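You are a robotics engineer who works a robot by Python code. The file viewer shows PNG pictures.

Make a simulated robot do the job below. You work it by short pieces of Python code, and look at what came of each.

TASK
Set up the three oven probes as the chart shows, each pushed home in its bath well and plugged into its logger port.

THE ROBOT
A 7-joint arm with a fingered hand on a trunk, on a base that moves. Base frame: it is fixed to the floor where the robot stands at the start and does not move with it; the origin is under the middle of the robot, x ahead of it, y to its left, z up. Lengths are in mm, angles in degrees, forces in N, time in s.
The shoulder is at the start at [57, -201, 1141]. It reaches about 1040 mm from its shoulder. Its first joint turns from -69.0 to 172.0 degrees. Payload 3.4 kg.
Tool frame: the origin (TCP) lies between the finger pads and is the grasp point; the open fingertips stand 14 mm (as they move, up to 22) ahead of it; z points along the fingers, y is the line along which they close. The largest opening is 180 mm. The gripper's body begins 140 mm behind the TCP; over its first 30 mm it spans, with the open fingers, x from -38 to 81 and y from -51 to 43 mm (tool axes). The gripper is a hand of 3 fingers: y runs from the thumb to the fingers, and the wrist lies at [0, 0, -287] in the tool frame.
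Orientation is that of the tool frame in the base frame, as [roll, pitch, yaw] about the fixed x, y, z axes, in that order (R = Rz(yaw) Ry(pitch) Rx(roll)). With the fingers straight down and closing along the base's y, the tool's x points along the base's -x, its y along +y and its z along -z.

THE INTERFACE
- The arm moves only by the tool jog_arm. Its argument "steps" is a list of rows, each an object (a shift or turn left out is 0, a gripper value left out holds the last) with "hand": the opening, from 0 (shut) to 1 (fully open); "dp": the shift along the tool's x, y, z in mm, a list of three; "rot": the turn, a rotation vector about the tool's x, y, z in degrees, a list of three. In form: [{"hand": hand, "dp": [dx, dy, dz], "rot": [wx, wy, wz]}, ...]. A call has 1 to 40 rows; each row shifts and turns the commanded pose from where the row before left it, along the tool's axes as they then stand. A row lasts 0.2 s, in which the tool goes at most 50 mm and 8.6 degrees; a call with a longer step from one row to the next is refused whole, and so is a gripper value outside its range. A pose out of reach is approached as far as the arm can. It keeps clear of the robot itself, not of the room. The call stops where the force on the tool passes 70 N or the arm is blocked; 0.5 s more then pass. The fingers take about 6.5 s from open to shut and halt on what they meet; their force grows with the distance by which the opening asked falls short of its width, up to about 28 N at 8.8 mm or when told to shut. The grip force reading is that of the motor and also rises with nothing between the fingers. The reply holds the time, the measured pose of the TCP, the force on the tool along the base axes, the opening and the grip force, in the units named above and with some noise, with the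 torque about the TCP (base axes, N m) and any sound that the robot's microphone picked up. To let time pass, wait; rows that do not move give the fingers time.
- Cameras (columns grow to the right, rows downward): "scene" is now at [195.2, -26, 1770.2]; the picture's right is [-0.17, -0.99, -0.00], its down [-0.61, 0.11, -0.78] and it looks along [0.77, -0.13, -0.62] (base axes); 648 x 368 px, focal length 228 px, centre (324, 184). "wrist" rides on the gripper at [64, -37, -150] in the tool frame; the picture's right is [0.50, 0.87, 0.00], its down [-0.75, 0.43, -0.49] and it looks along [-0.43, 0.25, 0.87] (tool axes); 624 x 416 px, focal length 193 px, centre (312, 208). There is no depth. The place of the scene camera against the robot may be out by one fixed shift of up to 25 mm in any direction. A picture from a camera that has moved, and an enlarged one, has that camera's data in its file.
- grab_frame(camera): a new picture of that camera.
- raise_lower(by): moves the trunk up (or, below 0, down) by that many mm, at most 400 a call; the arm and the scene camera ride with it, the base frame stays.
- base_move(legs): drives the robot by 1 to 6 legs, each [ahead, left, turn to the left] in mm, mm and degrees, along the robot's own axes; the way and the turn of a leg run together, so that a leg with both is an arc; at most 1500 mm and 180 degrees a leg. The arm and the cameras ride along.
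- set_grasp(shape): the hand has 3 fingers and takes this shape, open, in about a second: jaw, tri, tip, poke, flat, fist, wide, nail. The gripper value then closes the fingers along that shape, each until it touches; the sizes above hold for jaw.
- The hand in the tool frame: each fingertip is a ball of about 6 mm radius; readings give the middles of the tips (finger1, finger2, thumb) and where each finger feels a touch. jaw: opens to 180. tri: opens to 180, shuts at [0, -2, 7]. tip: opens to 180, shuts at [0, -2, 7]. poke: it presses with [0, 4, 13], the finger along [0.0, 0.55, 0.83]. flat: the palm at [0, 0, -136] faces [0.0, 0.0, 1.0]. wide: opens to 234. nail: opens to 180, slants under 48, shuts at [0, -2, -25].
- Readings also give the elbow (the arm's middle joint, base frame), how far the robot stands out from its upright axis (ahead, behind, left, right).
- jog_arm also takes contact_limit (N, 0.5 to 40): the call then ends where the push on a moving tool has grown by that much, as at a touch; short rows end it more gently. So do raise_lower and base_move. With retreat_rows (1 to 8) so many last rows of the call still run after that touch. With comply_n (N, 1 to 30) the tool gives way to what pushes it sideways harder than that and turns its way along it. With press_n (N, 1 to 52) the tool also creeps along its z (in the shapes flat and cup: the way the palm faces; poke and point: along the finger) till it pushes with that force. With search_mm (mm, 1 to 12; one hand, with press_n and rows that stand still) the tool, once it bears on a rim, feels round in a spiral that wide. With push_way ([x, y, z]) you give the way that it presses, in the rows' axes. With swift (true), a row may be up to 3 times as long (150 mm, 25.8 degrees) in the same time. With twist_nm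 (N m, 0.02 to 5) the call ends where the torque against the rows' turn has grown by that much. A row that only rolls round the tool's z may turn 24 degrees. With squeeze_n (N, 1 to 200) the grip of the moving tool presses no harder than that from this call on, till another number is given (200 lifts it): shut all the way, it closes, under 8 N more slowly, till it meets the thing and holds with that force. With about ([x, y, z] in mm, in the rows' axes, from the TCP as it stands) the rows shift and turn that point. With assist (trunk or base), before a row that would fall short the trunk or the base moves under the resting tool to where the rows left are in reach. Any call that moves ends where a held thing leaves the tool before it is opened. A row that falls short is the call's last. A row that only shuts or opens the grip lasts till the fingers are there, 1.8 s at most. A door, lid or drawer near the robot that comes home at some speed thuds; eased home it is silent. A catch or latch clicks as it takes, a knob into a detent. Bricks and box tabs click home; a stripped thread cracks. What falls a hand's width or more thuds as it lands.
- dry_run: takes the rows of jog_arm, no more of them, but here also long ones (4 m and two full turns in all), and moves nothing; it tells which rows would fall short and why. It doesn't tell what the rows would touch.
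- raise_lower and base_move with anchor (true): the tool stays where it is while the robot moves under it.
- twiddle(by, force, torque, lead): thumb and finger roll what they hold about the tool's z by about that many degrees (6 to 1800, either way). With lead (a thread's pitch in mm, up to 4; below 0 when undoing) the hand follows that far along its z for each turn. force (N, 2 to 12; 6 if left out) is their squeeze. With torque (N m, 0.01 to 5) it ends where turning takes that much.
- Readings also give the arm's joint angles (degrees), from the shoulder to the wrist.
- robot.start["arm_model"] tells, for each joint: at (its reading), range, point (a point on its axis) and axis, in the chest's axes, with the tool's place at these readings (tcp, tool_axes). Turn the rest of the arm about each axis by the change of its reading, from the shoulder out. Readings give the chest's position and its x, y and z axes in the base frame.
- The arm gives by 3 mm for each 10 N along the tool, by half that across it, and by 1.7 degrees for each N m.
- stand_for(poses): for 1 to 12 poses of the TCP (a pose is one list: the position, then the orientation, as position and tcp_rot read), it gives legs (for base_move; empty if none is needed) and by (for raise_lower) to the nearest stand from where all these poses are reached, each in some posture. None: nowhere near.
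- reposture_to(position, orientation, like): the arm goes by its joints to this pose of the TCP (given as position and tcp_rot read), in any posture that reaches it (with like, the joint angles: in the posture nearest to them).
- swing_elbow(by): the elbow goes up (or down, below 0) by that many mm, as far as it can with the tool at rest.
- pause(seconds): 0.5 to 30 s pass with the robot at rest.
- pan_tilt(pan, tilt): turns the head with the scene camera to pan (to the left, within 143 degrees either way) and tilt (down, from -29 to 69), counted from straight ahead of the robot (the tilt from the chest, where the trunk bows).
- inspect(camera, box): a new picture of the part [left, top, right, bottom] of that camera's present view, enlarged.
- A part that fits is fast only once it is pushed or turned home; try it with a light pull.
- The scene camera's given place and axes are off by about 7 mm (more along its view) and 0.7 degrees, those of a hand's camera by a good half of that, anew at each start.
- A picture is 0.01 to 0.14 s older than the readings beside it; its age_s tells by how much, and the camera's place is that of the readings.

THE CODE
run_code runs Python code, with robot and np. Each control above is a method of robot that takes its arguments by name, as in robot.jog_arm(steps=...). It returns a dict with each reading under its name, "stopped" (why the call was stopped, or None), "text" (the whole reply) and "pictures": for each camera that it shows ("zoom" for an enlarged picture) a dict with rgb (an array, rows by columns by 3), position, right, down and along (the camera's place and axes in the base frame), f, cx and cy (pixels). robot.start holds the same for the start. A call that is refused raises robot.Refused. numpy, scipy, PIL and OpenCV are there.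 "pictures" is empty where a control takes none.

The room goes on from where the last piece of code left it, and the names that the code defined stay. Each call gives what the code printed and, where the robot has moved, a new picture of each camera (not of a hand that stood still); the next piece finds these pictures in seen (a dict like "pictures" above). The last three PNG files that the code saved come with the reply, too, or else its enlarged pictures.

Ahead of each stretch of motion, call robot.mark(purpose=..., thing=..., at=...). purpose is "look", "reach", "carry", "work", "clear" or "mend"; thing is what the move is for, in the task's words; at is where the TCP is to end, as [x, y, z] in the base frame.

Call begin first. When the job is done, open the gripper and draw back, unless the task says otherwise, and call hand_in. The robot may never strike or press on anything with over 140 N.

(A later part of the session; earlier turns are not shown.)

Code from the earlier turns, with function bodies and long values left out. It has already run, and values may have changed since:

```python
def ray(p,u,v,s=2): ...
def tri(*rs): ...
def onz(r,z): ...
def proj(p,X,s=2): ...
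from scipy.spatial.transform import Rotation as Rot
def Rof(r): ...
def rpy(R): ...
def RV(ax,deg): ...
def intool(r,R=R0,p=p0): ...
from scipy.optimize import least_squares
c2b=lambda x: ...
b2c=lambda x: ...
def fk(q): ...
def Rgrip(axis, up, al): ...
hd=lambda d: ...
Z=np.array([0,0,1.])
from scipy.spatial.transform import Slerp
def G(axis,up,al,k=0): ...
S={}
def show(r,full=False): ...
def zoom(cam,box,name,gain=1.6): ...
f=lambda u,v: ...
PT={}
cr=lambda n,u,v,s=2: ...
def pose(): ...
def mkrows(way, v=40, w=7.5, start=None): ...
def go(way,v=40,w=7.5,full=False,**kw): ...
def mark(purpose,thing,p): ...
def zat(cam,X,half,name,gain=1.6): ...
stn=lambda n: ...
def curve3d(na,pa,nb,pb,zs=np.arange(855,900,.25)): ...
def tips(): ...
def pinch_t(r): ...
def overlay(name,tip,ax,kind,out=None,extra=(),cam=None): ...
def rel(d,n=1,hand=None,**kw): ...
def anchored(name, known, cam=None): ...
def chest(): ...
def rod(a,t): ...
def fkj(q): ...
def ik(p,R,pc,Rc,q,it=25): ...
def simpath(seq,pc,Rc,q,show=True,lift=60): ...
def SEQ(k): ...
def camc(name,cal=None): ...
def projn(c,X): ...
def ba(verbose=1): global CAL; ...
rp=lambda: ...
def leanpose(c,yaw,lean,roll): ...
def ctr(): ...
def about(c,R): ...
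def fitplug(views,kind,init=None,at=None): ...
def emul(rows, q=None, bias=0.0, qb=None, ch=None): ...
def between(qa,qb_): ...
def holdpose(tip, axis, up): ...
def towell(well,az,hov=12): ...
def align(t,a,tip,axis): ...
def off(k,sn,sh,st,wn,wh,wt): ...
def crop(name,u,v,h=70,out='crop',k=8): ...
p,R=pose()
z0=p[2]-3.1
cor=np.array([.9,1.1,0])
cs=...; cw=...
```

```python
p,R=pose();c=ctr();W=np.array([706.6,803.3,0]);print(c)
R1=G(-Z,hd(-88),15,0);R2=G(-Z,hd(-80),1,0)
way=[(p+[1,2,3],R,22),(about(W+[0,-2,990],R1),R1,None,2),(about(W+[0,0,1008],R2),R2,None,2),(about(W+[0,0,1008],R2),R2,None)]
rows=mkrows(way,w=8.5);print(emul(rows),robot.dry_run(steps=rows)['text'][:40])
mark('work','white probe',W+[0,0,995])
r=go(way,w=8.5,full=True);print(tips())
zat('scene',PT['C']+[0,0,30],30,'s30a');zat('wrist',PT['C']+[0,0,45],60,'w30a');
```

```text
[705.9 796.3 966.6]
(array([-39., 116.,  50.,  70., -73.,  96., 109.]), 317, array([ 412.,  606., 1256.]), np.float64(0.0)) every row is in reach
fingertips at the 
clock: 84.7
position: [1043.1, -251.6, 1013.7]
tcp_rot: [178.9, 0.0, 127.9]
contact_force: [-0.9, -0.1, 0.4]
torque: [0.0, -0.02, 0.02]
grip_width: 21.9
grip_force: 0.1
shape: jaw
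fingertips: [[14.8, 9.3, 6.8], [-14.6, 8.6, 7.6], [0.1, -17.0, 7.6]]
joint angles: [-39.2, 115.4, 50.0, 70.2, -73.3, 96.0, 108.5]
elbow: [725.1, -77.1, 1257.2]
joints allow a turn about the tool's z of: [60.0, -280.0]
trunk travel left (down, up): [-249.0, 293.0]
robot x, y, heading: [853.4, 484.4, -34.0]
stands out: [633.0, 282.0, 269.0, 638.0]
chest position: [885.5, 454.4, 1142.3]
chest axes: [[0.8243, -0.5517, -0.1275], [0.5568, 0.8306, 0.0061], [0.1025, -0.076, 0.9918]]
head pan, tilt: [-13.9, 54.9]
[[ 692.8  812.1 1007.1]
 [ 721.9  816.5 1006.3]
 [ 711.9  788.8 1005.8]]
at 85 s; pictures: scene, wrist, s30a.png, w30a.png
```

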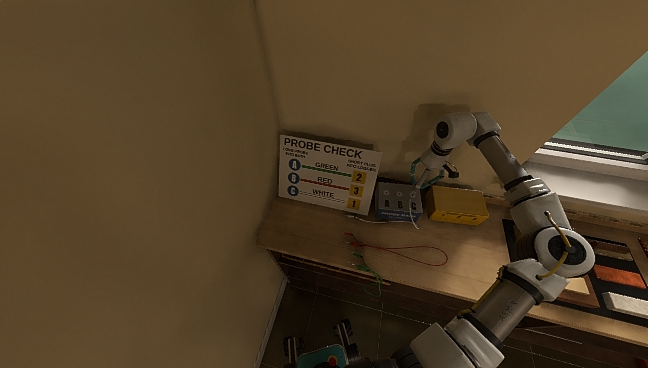

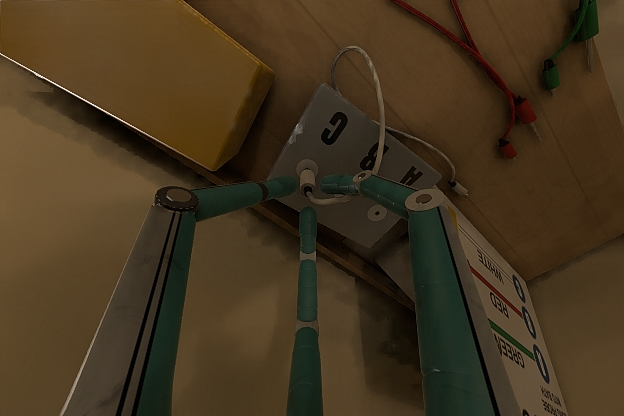

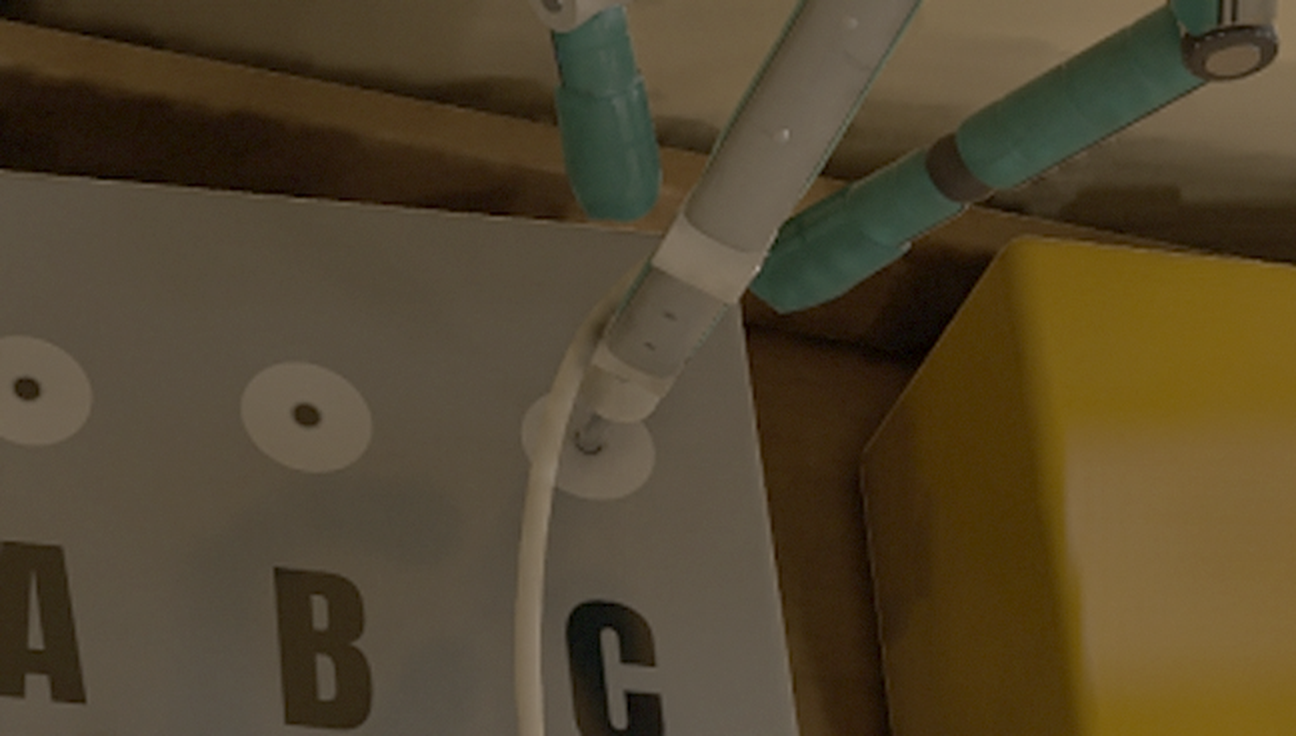

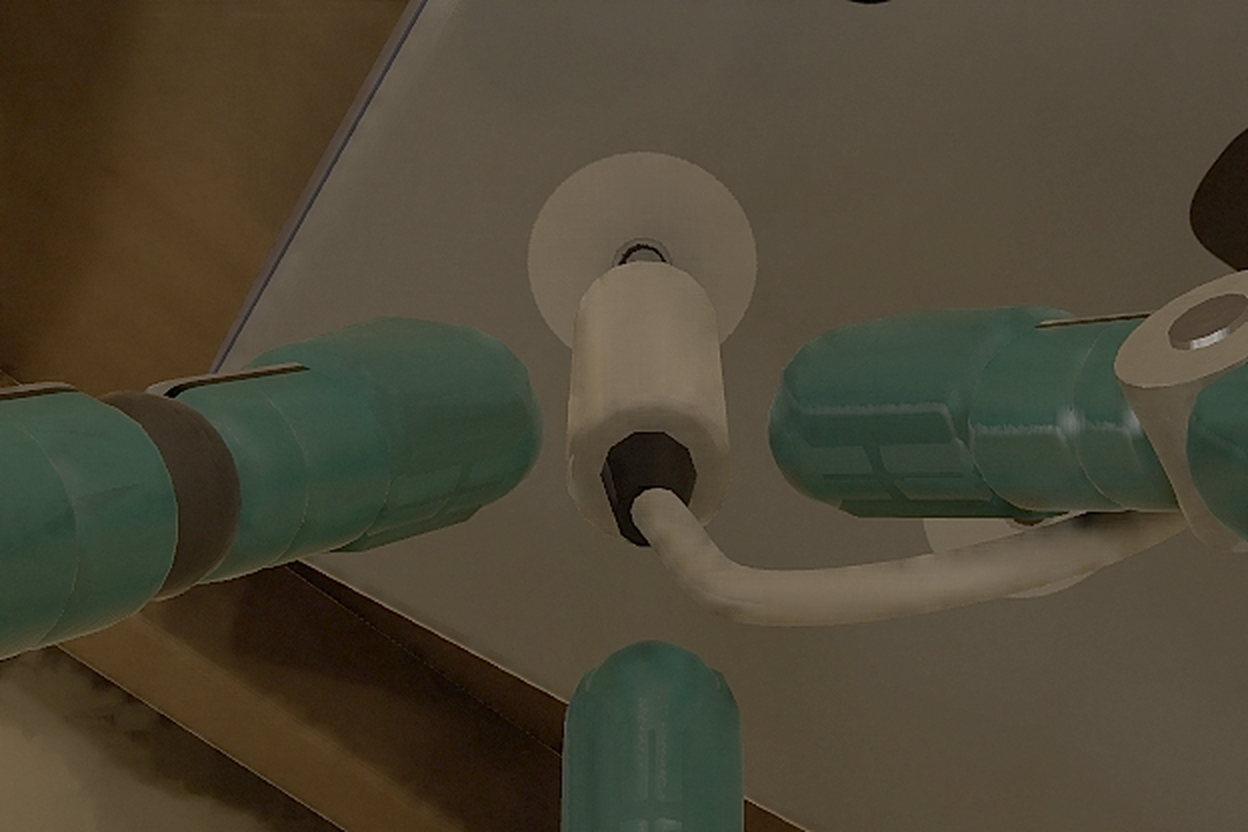

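```python
w_=onz(cr('w30a',643,266),PT['C'][2]);top=tri(cr('w30a',649,470),(w_,Z));print(w_,top,ctr())
d=w_-ctr();d[2]=0.5
r=rel(d,1,hand=0,still=2,squeeze_n=5);print(S['fingertips'],r.get('touch'),ctr())
zat('wrist',PT['C']+[0,0,45],60,'w31a')
r=rel([0,0,-27],12,contact_limit=20,full=True);print(ctr())
zat('scene',PT['C']+[0,0,30],30,'s32a');zat('wrist',PT['C']+[0,0,35],60,'w32a');
```

```text
[706.6 804.9 946.1] (array([706.4, 805.2, 999.1]), [0.3, 0.3]) [ 709.   805.5 1006.7]
t 86.0 stop None | pos(c) [ 705.3  805.5 1013.3] F(c) [-1.5 -0.5  0. ] w 1.2 gf 2.4 q [-39. 115.  50.  71. -73.  96. 109.]
[[4.5, 2.9, 8.1], [-8.9, 4.7, 7.7], [-0.1, -9.6, 8.5]] [[0.0, 0.1, 9.2], None, [-1.1, -3.7, 9.0]] [ 705.3  805.6 1006.3]
clock: 88.8
position: [1042.8, -245.9, 991.7]
tcp_rot: [178.9, 0.3, 128.0]
contact_force: [-3.1, 0.8, 11.0]
torque: [-0.05, 0.04, 0.0]
grip_width: 2.8
grip_force: 5.0
shape: jaw
fingertips: [[2.5, 0.9, 7.6], [-8.1, 4.7, 6.8], [0.3, -8.1, 7.2]]
touch: [[-0.9, 0.4, 7.8], [-7.4, 1.0, 9.7], [-1.9, -5.0, 8.5]]
joint angles: [-39.9, 114.3, 48.8, 72.3, -73.6, 93.4, 109.2]
elbow: [720.4, -79.9, 1247.6]
joints allow a turn about the tool's z of: [60.0, -280.0]
trunk travel left (down, up): [-249.0, 293.0]
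robot x, y, heading: [853.3, 484.4, -34.0]
stands out: [624.0, 282.0, 269.0, 639.0]
chest position: [883.2, 456.6, 1142.4]
chest axes: [[0.8244, -0.5518, -0.1257], [0.5568, 0.8307, 0.0052], [0.1016, -0.0742, 0.9921]]
head pan, tilt: [-13.9, 54.9]
heard: snap
[703.9 807.9 984.7]
at 89 s; pictures: scene, wrist, w31a.png, s32a.png, w32a.png
```

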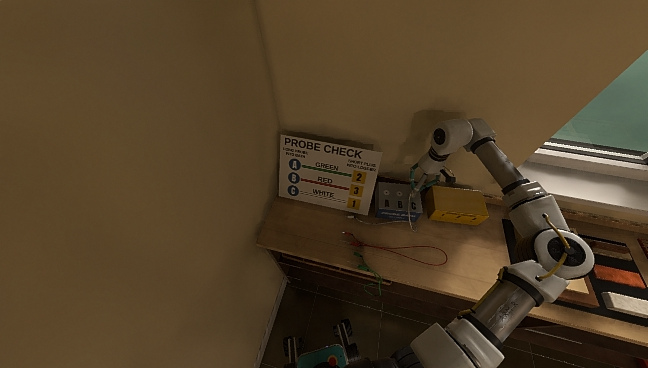

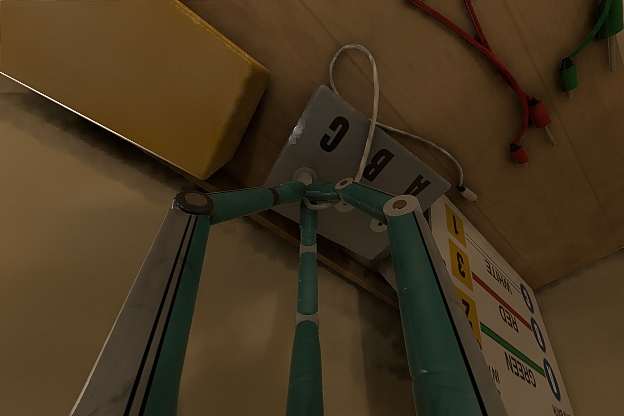

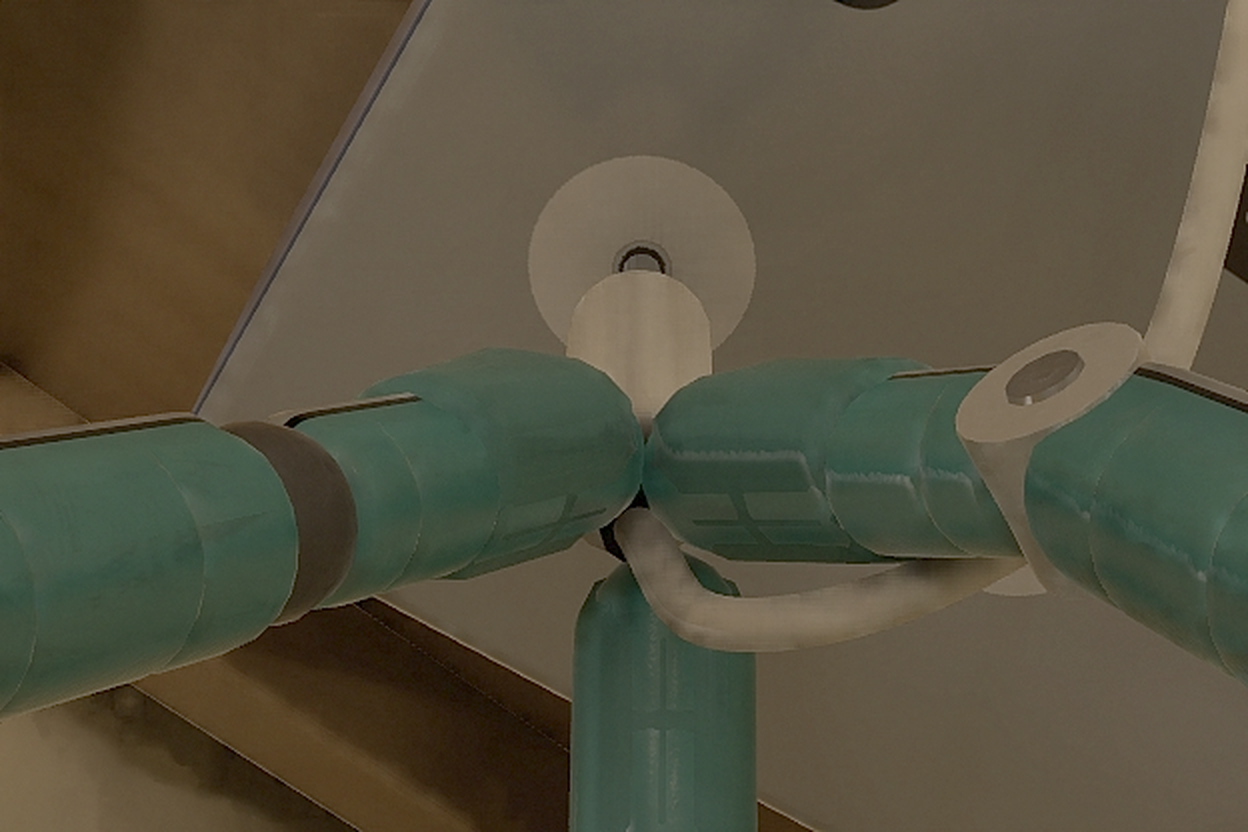

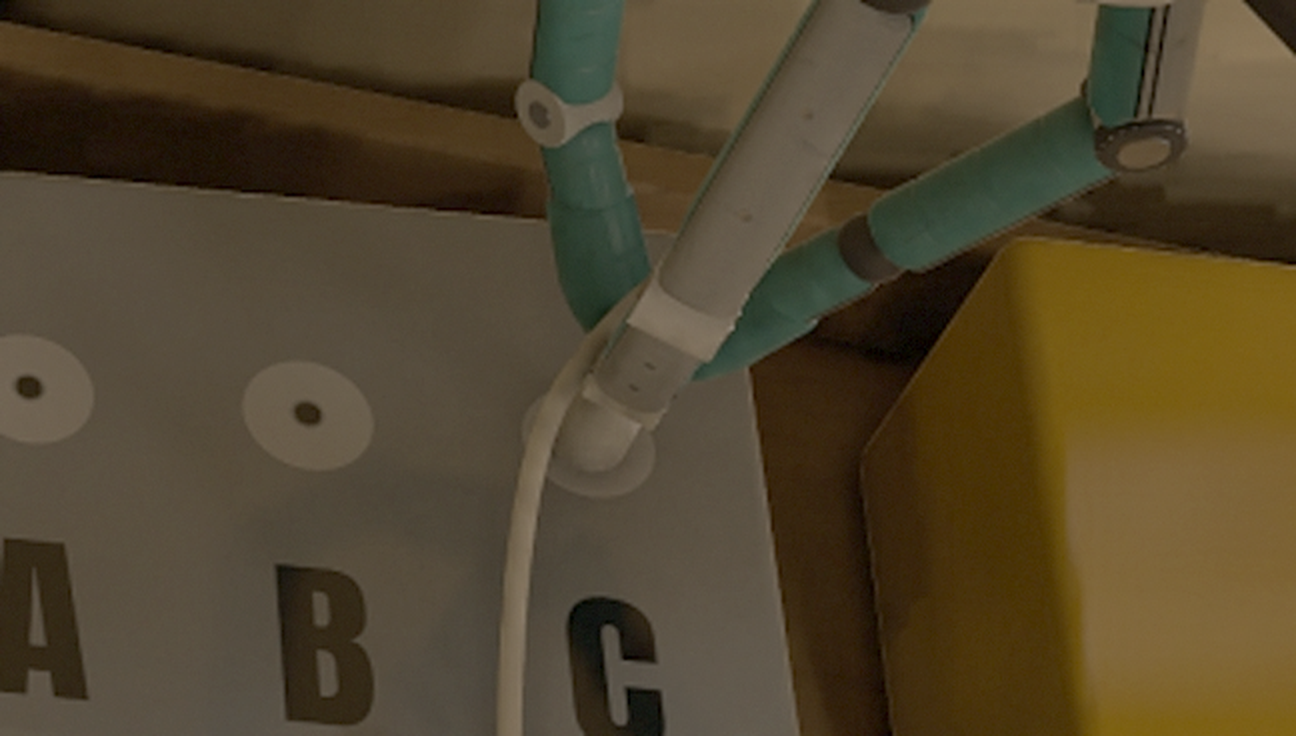

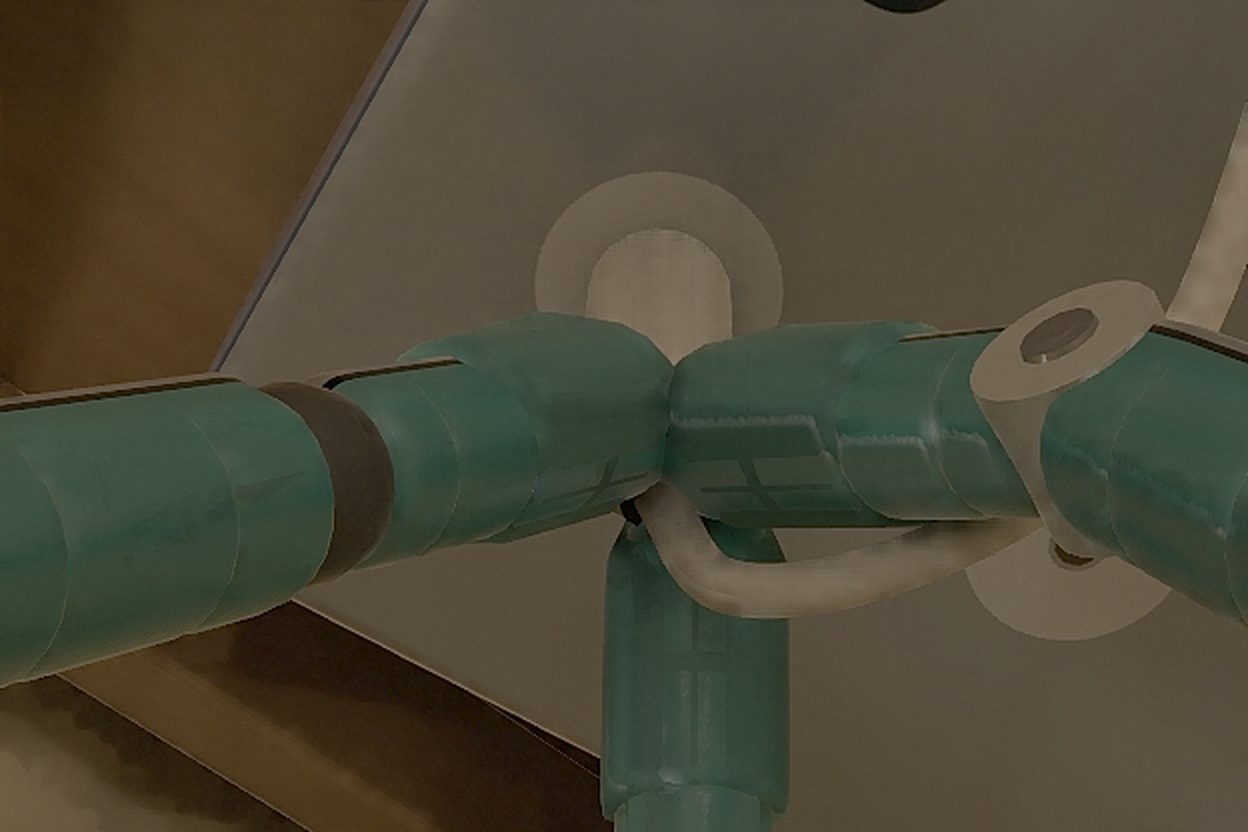

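```python
def ringfit(name,k,pts_,rad=12.0):
    # well position as this picture's camera sees it, from points on the pale ring's edge
    c=camc(name);X=np.array([onz(ray(c,*uv),PT[k][2]) for uv in pts_])
    s=least_squares(lambda x:np.linalg.norm(X[:,:2]-x,axis=1)-rad,PT[k][:2]);return np.r_[s.x,PT[k][2]]
print(ringfit('w30a','C',[(528,262),(757,262),(643,152)]),w_)
w_=ringfit('w32a','C',[(535,282),(783,282),(660,172)]);overlay('w32a',w_-[0,0,45],-Z,'L')
r=rel([1,-1,12],4,contact_limit=15,still=3,full=True);print(ctr())
zat('wrist',PT['C']+[0,0,35],60,'w33a');
```

```text
[706.4 804.7 946.1] [706.6 804.9 946.1]
clock: 90.3
position: [1039.9, -248.9, 995.9]
tcp_rot: [179.0, -0.1, 127.9]
contact_force: [-0.1, 2.3, -0.7]
mean force: [-0.21, 2.72, -0.23]
torque: [0.01, 0.02, 0.01]
grip_width: 1.6
grip_force: 5.1
shape: jaw
fingertips: [[3.1, 1.8, 6.8], [-8.0, 5.9, 6.7], [0.8, -7.1, 7.2]]
touch: [[-1.5, 1.0, 8.4], [-4.9, 1.9, 7.6], [-1.6, -2.4, 8.9]]
joint angles: [-39.2, 114.4, 48.5, 72.0, -73.4, 94.2, 108.9]
elbow: [721.6, -80.7, 1250.8]
joints allow a turn about the tool's z of: [60.0, -280.0]
trunk travel left (down, up): [-249.0, 293.0]
robot x, y, heading: [853.3, 484.4, -34.0]
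stands out: [624.0, 282.0, 269.0, 641.0]
chest position: [885.1, 452.9, 1142.7]
chest axes: [[0.8243, -0.5515, -0.128], [0.5567, 0.8307, 0.0064], [0.1028, -0.0765, 0.9917]]
head pan, tilt: [-13.9, 54.9]
[705.1 803.9 988.9]
at 90 s; pictures: scene, wrist, w32a_o.png, w33a.png
```

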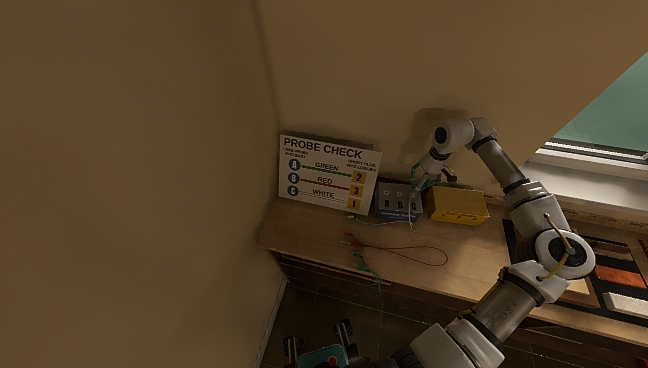

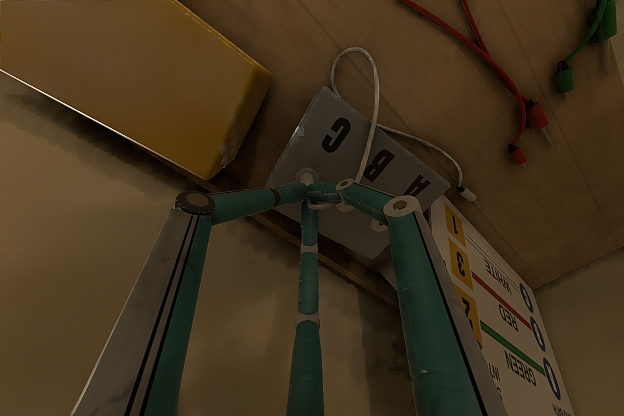

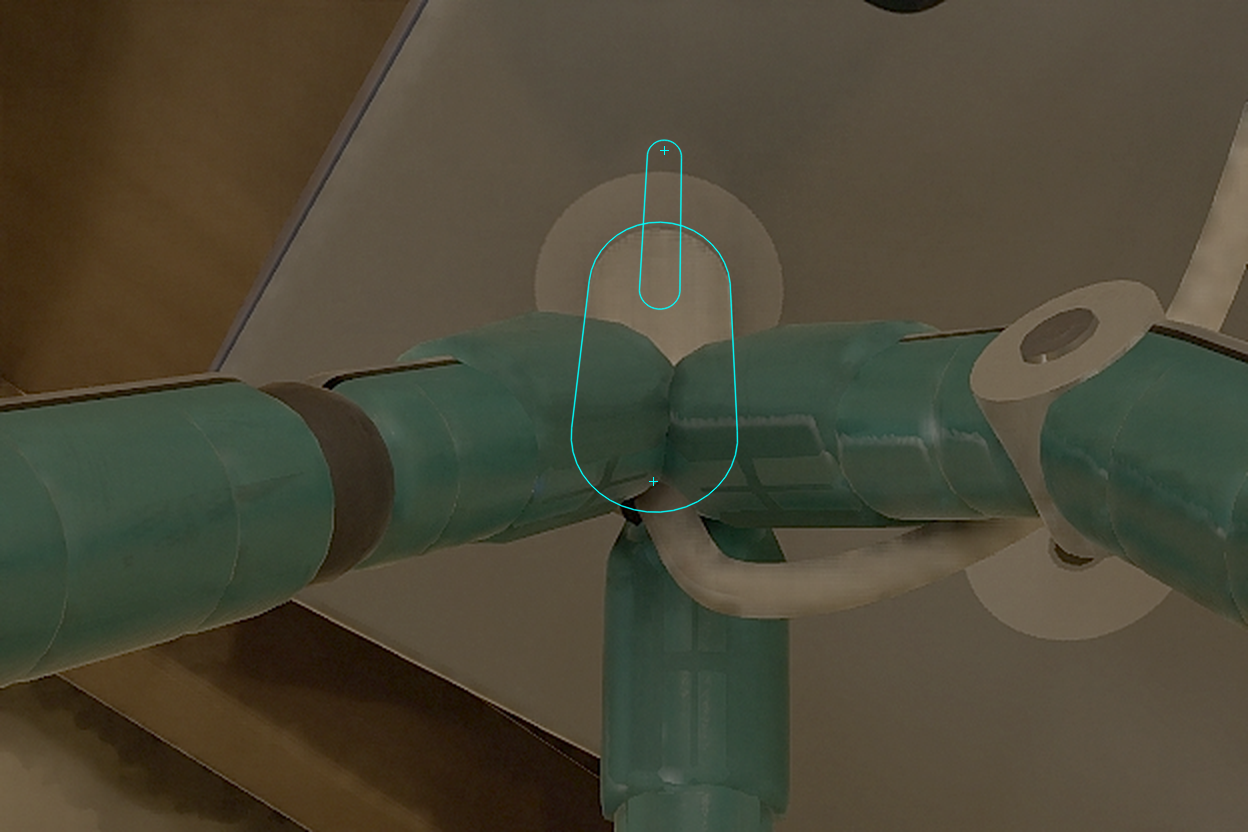

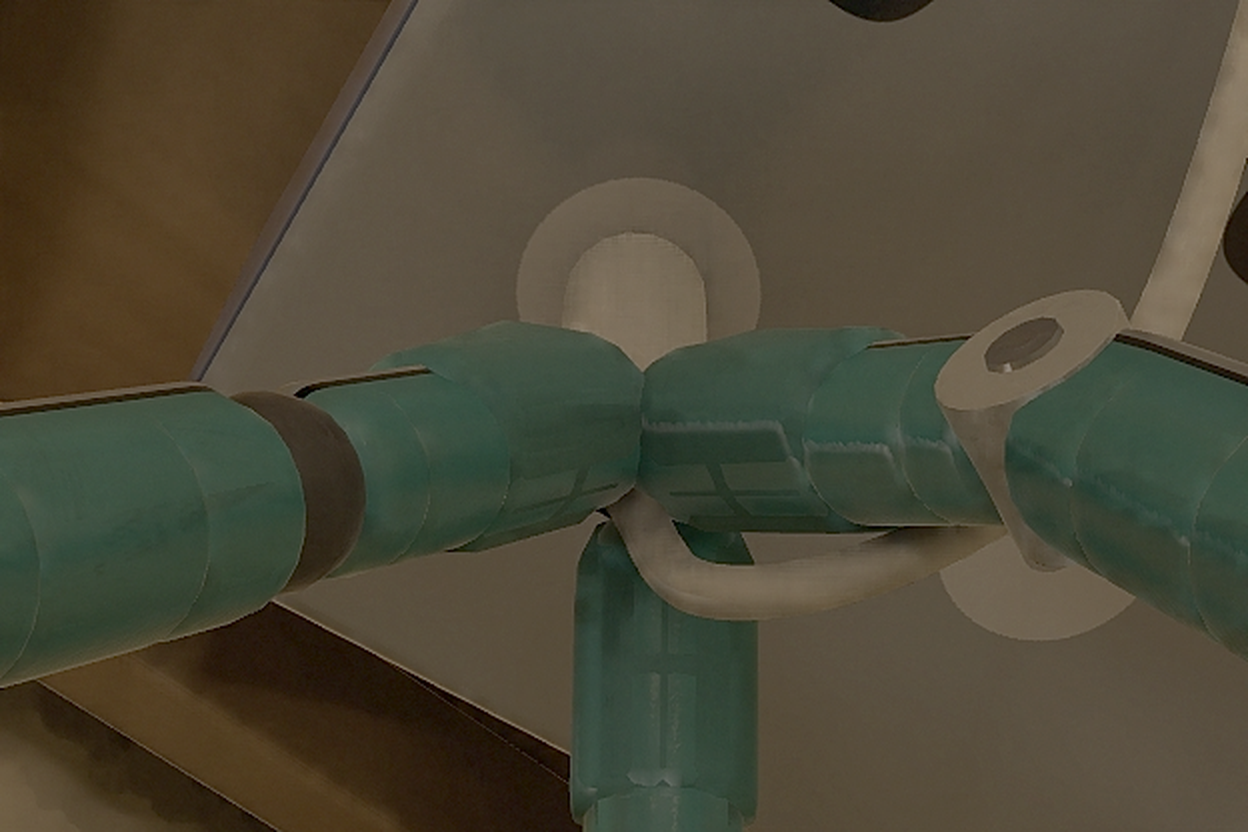

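```python
zat('scene',[570,930,865],50,'s33b');zat('wrist',[570,990,865],80,'w33b',1.9);zat('scene',[560,800,865],90,'s33c');
```

```text
at 90 s; pictures: s33b.png, w33b.png, s33c.png
```

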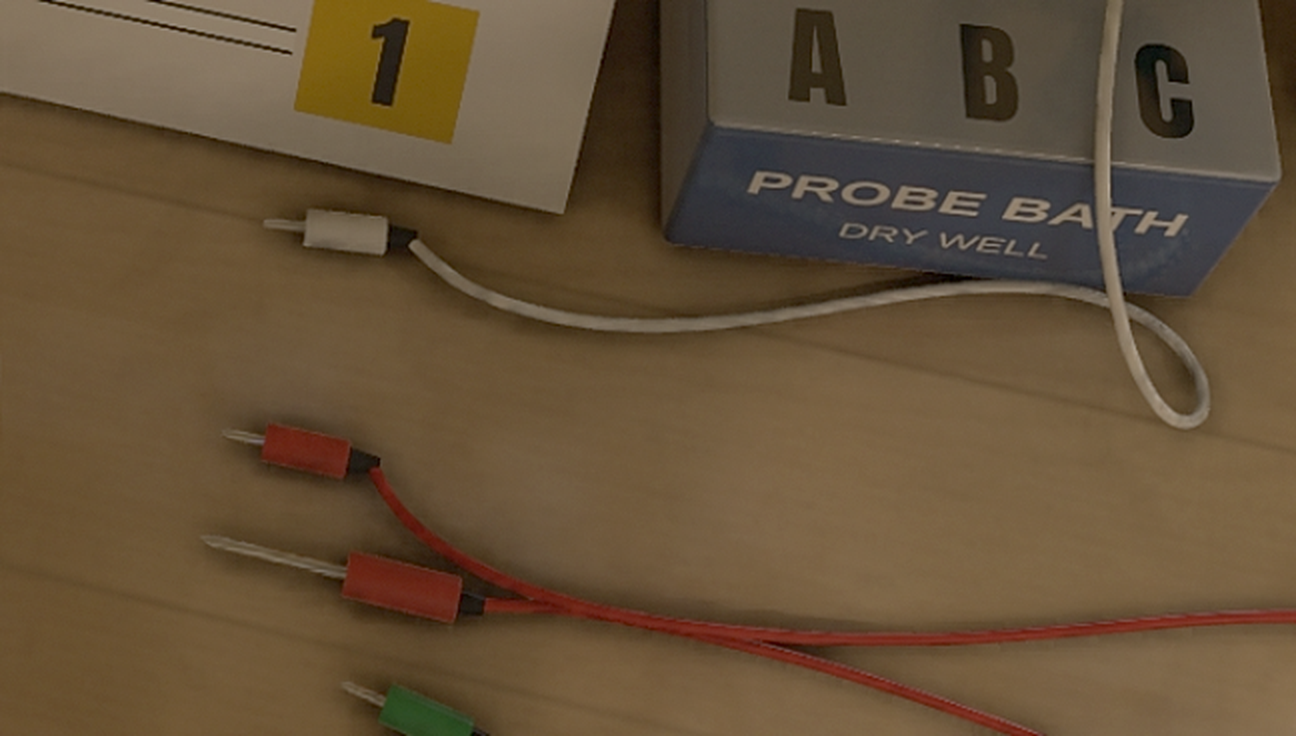

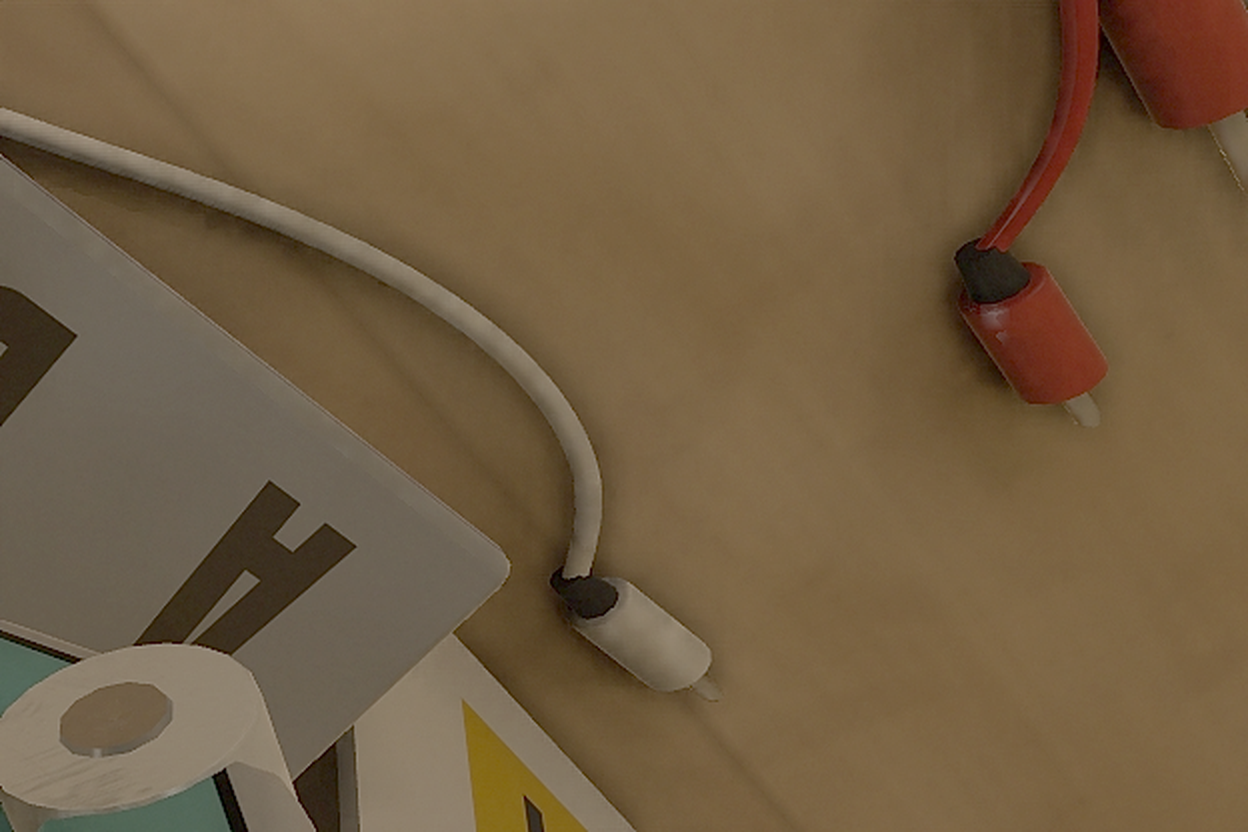

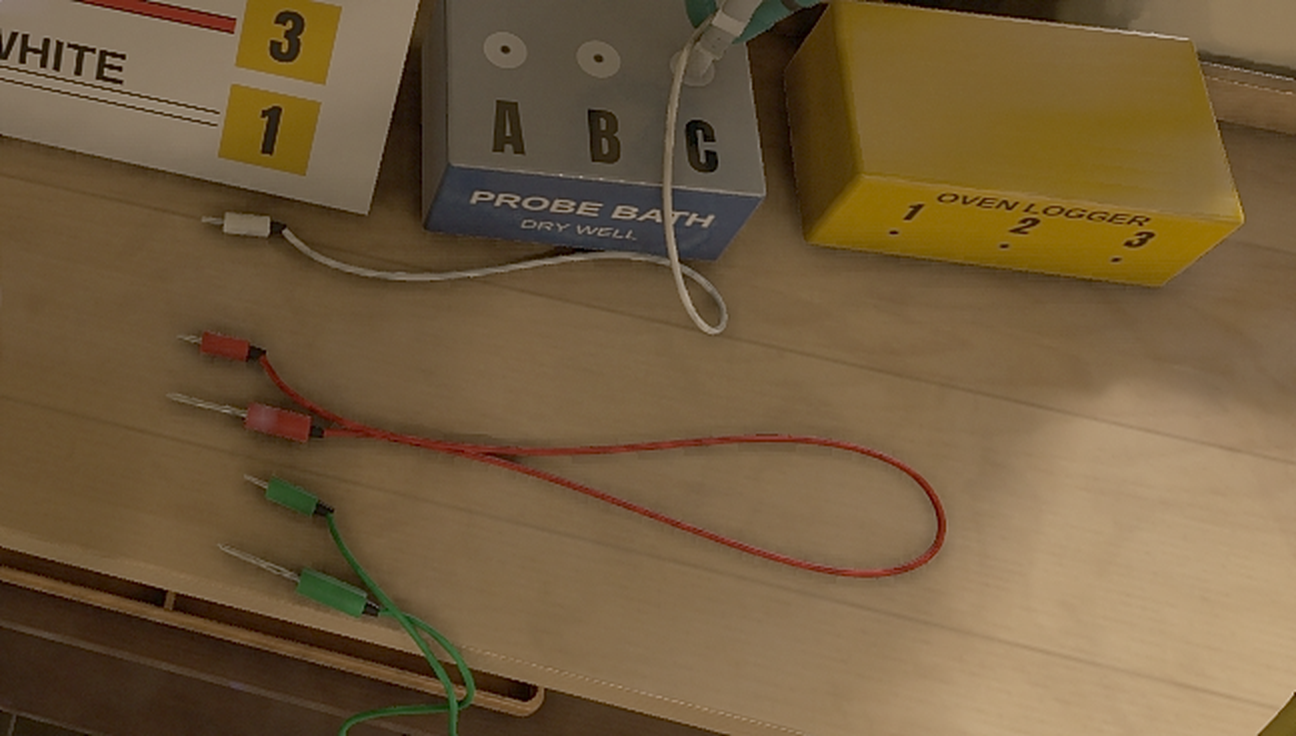

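```python
cs=anchored('s33b',{'q1':(293,109),'q4':(451,144)})
t_,a_=fitplug([(cs,{0:(263,223),'b':(416,237)}),(camc('w33b'),{0:(718,698),'b':(565,578)})],'S',np.r_[590,1060,867,0,1,0])
print('chart foot',onz(ray(cs,564,213),863),onz(ray(cs,0,92),863),'bath foot',onz(ray(cs,666,243),861),onz(ray(cs,1192,297),861))
for uv in [(440,268),(480,293),(540,315),(620,326),(720,323),(820,308),(920,291),(1020,286)]: print(onz(ray(cs,*uv),864),end=' ')
def fingerpts(p,R,w):
    # rough centre lines of the three fingers, with radii
    r=w/2+6;out=[]
    for ang in(30,150,-90):
        e=hd(ang);K=np.array([e*r+Z*7,e*(r+21)-Z*21,e*(r*.3+52)-Z*69,e*32-Z*140])
        out.append(np.array([p+R@(K[i]+(K[i+1]-K[i])*t) for i in range(3) for t in np.linspace(0,1,8)]))
    return np.array(out)
BX=hd(6.9);BY=hd(96.9);LX=hd(5.7);LY=hd(95.7)
def boxd(X,o,ex,ey,lo,hi):
    l=np.c_[(X-o)@ex,(X-o)@ey,X[:,2]];return np.linalg.norm(np.maximum(0,np.maximum(np.array(lo)-l,l-np.array(hi))),axis=1)
def clear(p,R,w):
    F=fingerpts(p,R,w).reshape(-1,3);X=np.r_[F,[p+R@[64,-37,-158],p+R@[0,0,-165],p+R@[0,0,-287]]];rad=np.r_[np.full(len(F),8.),20,45,68]
    nC=np.array([-.866,0,.5]);uC=np.array([.5,0,.866]);d=X-[612,968,863]
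    ch=np.linalg.norm(np.c_[np.maximum(0,d@nC),np.maximum(0,-d[:,1]),np.maximum(0,d@uC-280)],axis=1)
    return {'chart':(ch-rad).min().round(1),'bath':(boxd(X,PT['B'],BX,BY,[-82,-84,0],[50,84,946])-rad).min().round(1),'logger':(boxd(X,PT['2'],LX,LY,[0,-97,0],[120,97,948])-rad).min().round(1),'top':(X[:,2]-rad-860).min().round(1)}
print()
for h in(50,56,62,68):
    R=G(hd(h),Z,36,0);f1=np.array([606.5,1027,867.5]);p=f1-R@(hd(30)*19+Z*7);print(h,{k:float(v) for k,v in clear(p,R,26).items()},fingerpts(p,R,26)[:,[0,7,15]].round(0).tolist())
```

```text
tip [ 588.6 1057.4  868.5] axis [-0.127, 0.992, -0.008] | tool: tip [ 70.1 267.9 132.2] alpha -88.5 side -2.8 s 4880.6 at [  310.2 -4605.2     7. ] res 3.3
chart foot [616.1 961.4 863. ] [ 616.3 1151.7  863. ] bath foot [614.2 927.6 861. ] [634.9 761.7 861. ]
[586.6 997.6 864. ] [581.  983.7 864. ] [577.9 963.9 864. ] [580.2 938.7 864. ] [588.7 907.9 864. ] [601.4 877.4 864. ] [614.9 846.9 864. ] [624.2 816.  864. ] 
50 {'chart': -1.0, 'bath': 23.8, 'logger': 206.4, 'top': -0.5} [[[606.0, 1027.0, 868.0], [602.0, 993.0, 875.0], [585.0, 950.0, 897.0]], [[581.0, 1048.0, 868.0], [549.0, 1038.0, 875.0], [509.0, 1014.0, 897.0]], [[605.0, 1050.0, 891.0], [598.0, 1043.0, 924.0], [580.0, 1021.0, 967.0]]]
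56 {'chart': -1.0, 'bath': 17.0, 'logger': 187.1, 'top': -0.5} [[[606.0, 1027.0, 868.0], [605.0, 993.0, 875.0], [594.0, 948.0, 897.0]], [[579.0, 1045.0, 868.0], [548.0, 1032.0, 875.0], [511.0, 1004.0, 897.0]], [[602.0, 1050.0, 891.0], [596.0, 1042.0, 924.0], [581.0, 1018.0, 967.0]]]
62 {'chart': -1.0, 'bath': 11.2, 'logger': 164.9, 'top': -0.5} [[[606.0, 1027.0, 868.0], [609.0, 993.0, 875.0], [602.0, 947.0, 897.0]], [[577.0, 1042.0, 868.0], [548.0, 1026.0, 875.0], [514.0, 994.0, 897.0]], [[600.0, 1050.0, 891.0], [595.0, 1040.0, 924.0], [582.0, 1015.0, 967.0]]]
68 {'chart': -2.3, 'bath': 4.6, 'logger': 143.2, 'top': -0.5} [[[606.0, 1027.0, 868.0], [613.0, 993.0, 875.0], [610.0, 947.0, 897.0]], [[576.0, 1039.0, 868.0], [548.0, 1019.0, 875.0], [518.0, 984.0, 897.0]], [[598.0, 1049.0, 891.0], [594.0, 1039.0, 924.0], [583.0, 1013.0, 967.0]]]
at 90 s; pictures: none, as the robot has not moved
```

```python
def spline(way,n,start=None):
    # smooth path through waypoints (p,R); returns n evenly timed poses
    from scipy.interpolate import PchipInterpolator
    from scipy.spatial.transform import RotationSpline
    p,R=start or pose();ps=[p]+[np.array(w[0],float) for w in way];Rs=[R]+[w[1] for w in way]
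    T=np.r_[0,np.cumsum([max(np.linalg.norm(ps[i+1]-ps[i])/25,np.degrees(Rot.from_matrix(Rs[i].T@Rs[i+1]).magnitude())/8,.5) for i in range(len(way))])]
    n=n or int(np.ceil(T[-1]));f=PchipInterpolator(T,ps);g=Slerp(T,Rot.from_matrix(Rs));ts=np.linspace(0,T[-1],n+1)[1:]
    return [(f(t),g(t).as_matrix(),way[min(np.searchsorted(T,t-1e-9)-1,len(way)-1)][2]) for t in ts]
def check(way,w=24):
    rows=mkrows(way,v=49,w=8.55);cl=[clear(x[0],x[1],w) for x in way]
    d=robot.dry_run(steps=rows)['text'];e=emul(rows)
    print(len(rows),'rows',{k:float(min(c[k] for c in cl)) for k in cl[0]},e,d.split('\n')[0]);return 'every row' in d and e[1]>115
p,R=pose();Rg=G(hd(60),Z,36,0);tg=np.array([604.5,1007,867.8])-Rg@(hd(30)*19+Z*7)
sl=Slerp([0,1],Rot.from_matrix([R,Rg]));SR=lambda t:sl(t).as_matrix()
w1=[(p+[0,0,4],R,None),(p+[0,0,6],R,26),(p+[0,0,14],R,26)]
way=w1+spline([(p+[-3,0,60],SR(.08),26),([630,900,1040],SR(.5),26),(tg+[-12,-15,60],SR(.9),26),(tg+[-2,0,14],Rg,26)],None,start=(p+[0,0,14],R))
if check(way,26):
    mark('reach','white plug',tg)
    r=go(way,v=49,w=8.55,full=True);print(tips())
    zat('scene',[600,930,880],55,'s34a');zat('wrist',ctr(),70,'w34a');
```

```text
22 rows {'chart': 9.6, 'bath': 5.4, 'logger': 73.5, 'top': 13.8} (array([-39.,  85.,  35., 123., -96.,  29.,  -4.]), 203, array([ 308.,  494., 1109.]), np.float64(0.0)) every row is in reach
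clock: 95.5
position: [1172.6, -47.1, 894.7]
tcp_rot: [-126.1, 0.1, -92.1]
contact_force: [0.0, 0.5, 0.0]
torque: [0.03, -0.01, 0.03]
grip_width: 25.6
grip_force: 0.0
shape: jaw
fingertips: [[16.4, 10.3, 7.1], [-15.9, 10.3, 6.8], [-0.6, -20.0, 8.1]]
joint angles: [-38.8, 86.6, 35.1, 121.8, -95.5, 28.1, -3.3]
elbow: [591.4, -43.5, 1120.1]
joints allow a turn about the tool's z of: [170.0, -160.0]
trunk travel left (down, up): [-249.0, 293.0]
robot x, y, heading: [853.3, 484.4, -34.0]
stands out: [584.0, 283.0, 269.0, 665.0]
chest position: [886.2, 454.8, 1144.1]
chest axes: [[0.8244, -0.5517, -0.1267], [0.5568, 0.8306, 0.0058], [0.102, -0.0754, 0.9919]]
head pan, tilt: [-13.9, 54.9]
[[ 602.6 1006.8  882.2]
 [ 574.5 1022.7  882.4]
 [ 597.2 1031.5  906.1]]
at 95 s; pictures: scene, wrist, s34a.png, w34a.png
```

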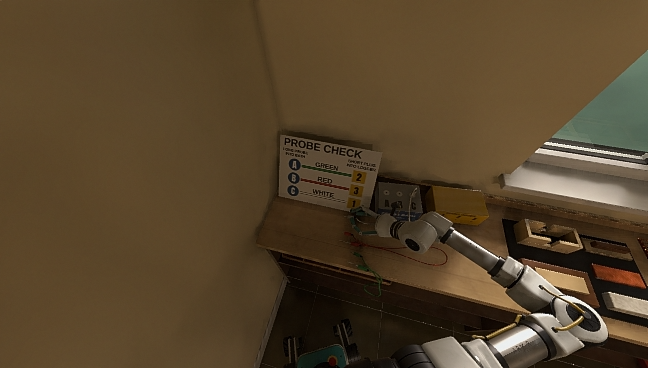

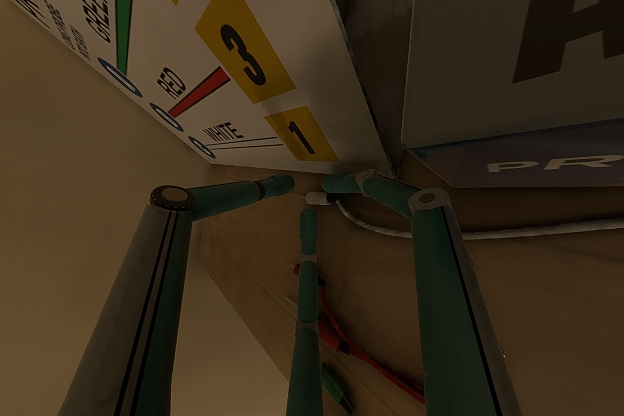

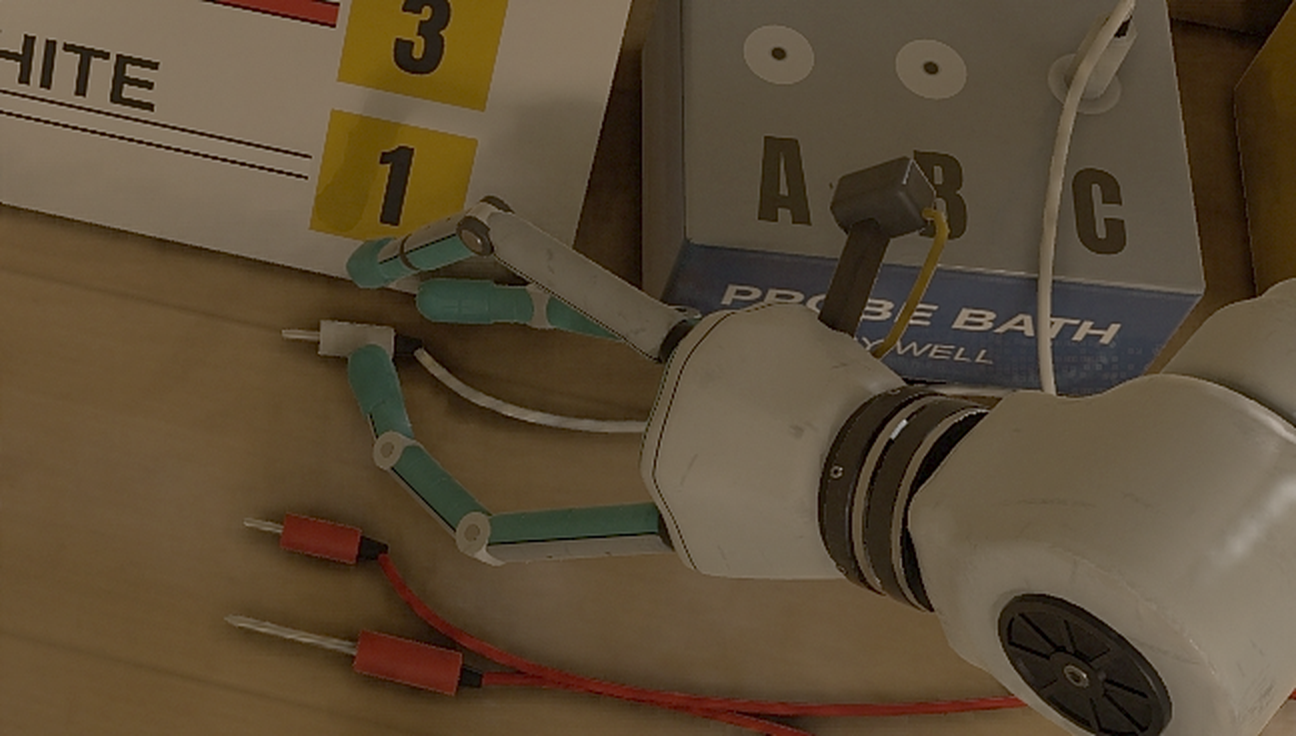

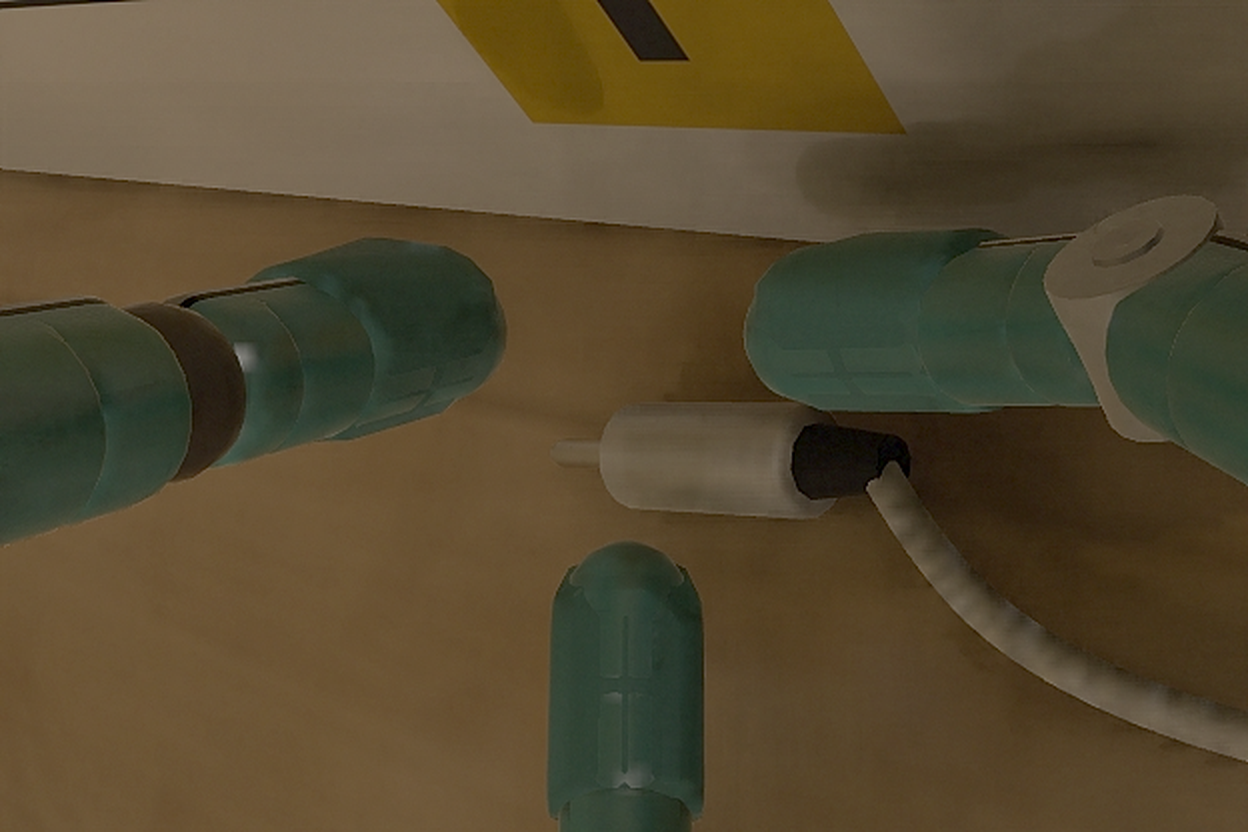

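```python
cs=anchored('s34a',{'q1':(309,230),'q2':(331,110),'q3':(478,139)})
t_,a_=fitplug([(cs,{0:(279,334),'b':(420,346)}),(camc('w34a'),{0:(551,453),'b':(893,462)})],'S',np.r_[590,1060,867,0,1,0])
print(onz(cr('w34a',551,453),866.5),onz(cr('w34a',893,462),866.5),'chart',onz(cr('w34a',800,240),863))
ax=a_*[1,1,0];ax/=np.linalg.norm(ax);nn=np.cross(ax,Z);f1=t_-48*ax+11*nn;f1[2]=868.8;print(f1)
d=f1-tips()[0];p,R=pose()
r=go([(p+d*[1,1,.35],R,None,1),(p+d,R,None,2)],contact_limit=3);print(tips())
if tips()[0,2]<870.5:
    r=rel([-19,0,0],3);print(tips())
zat('scene',[570,990,880],45,'s35a');zat('wrist',ctr(),70,'w35a');
```

```text
tip [ 585.1 1055.8  867.6] axis [-0.136, 0.991, 0.016] | tool: tip [-23.2   2.3  43. ] alpha 37.2 side -37.7 s 57.1 at [11.7 29.5  7. ] res 3.4
[ 584.7 1056.7  866.5] [ 591.5 1006.   866.5] chart [ 613.  1026.6  863. ]
[ 602.5 1009.7  868.8]
t 96.6 stop None | pos(c) [ 589.5 1017.2  881.5] F(c) [-0.2  0.5 -0.4] w 25.6 gf 0.1 q [-40.  88.  33. 121. -97.  25.  -2.]
[[ 603.6 1008.7  869. ]
 [ 575.4 1024.6  869.2]
 [ 598.2 1033.3  892.9]]
t 98.6 stop None | pos(c) [ 569.  1017.1  881.1] F(c) [-0.2 -0.4  0.9] w 25.6 gf 0.1 q [ -39.   86.   34.  125. -102.   28.    2.]
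[[ 583.1 1008.6  868.6]
 [ 555.  1024.5  868.8]
 [ 577.7 1033.3  892.5]]
at 99 s; pictures: scene, wrist, s35a.png, w35a.png
```

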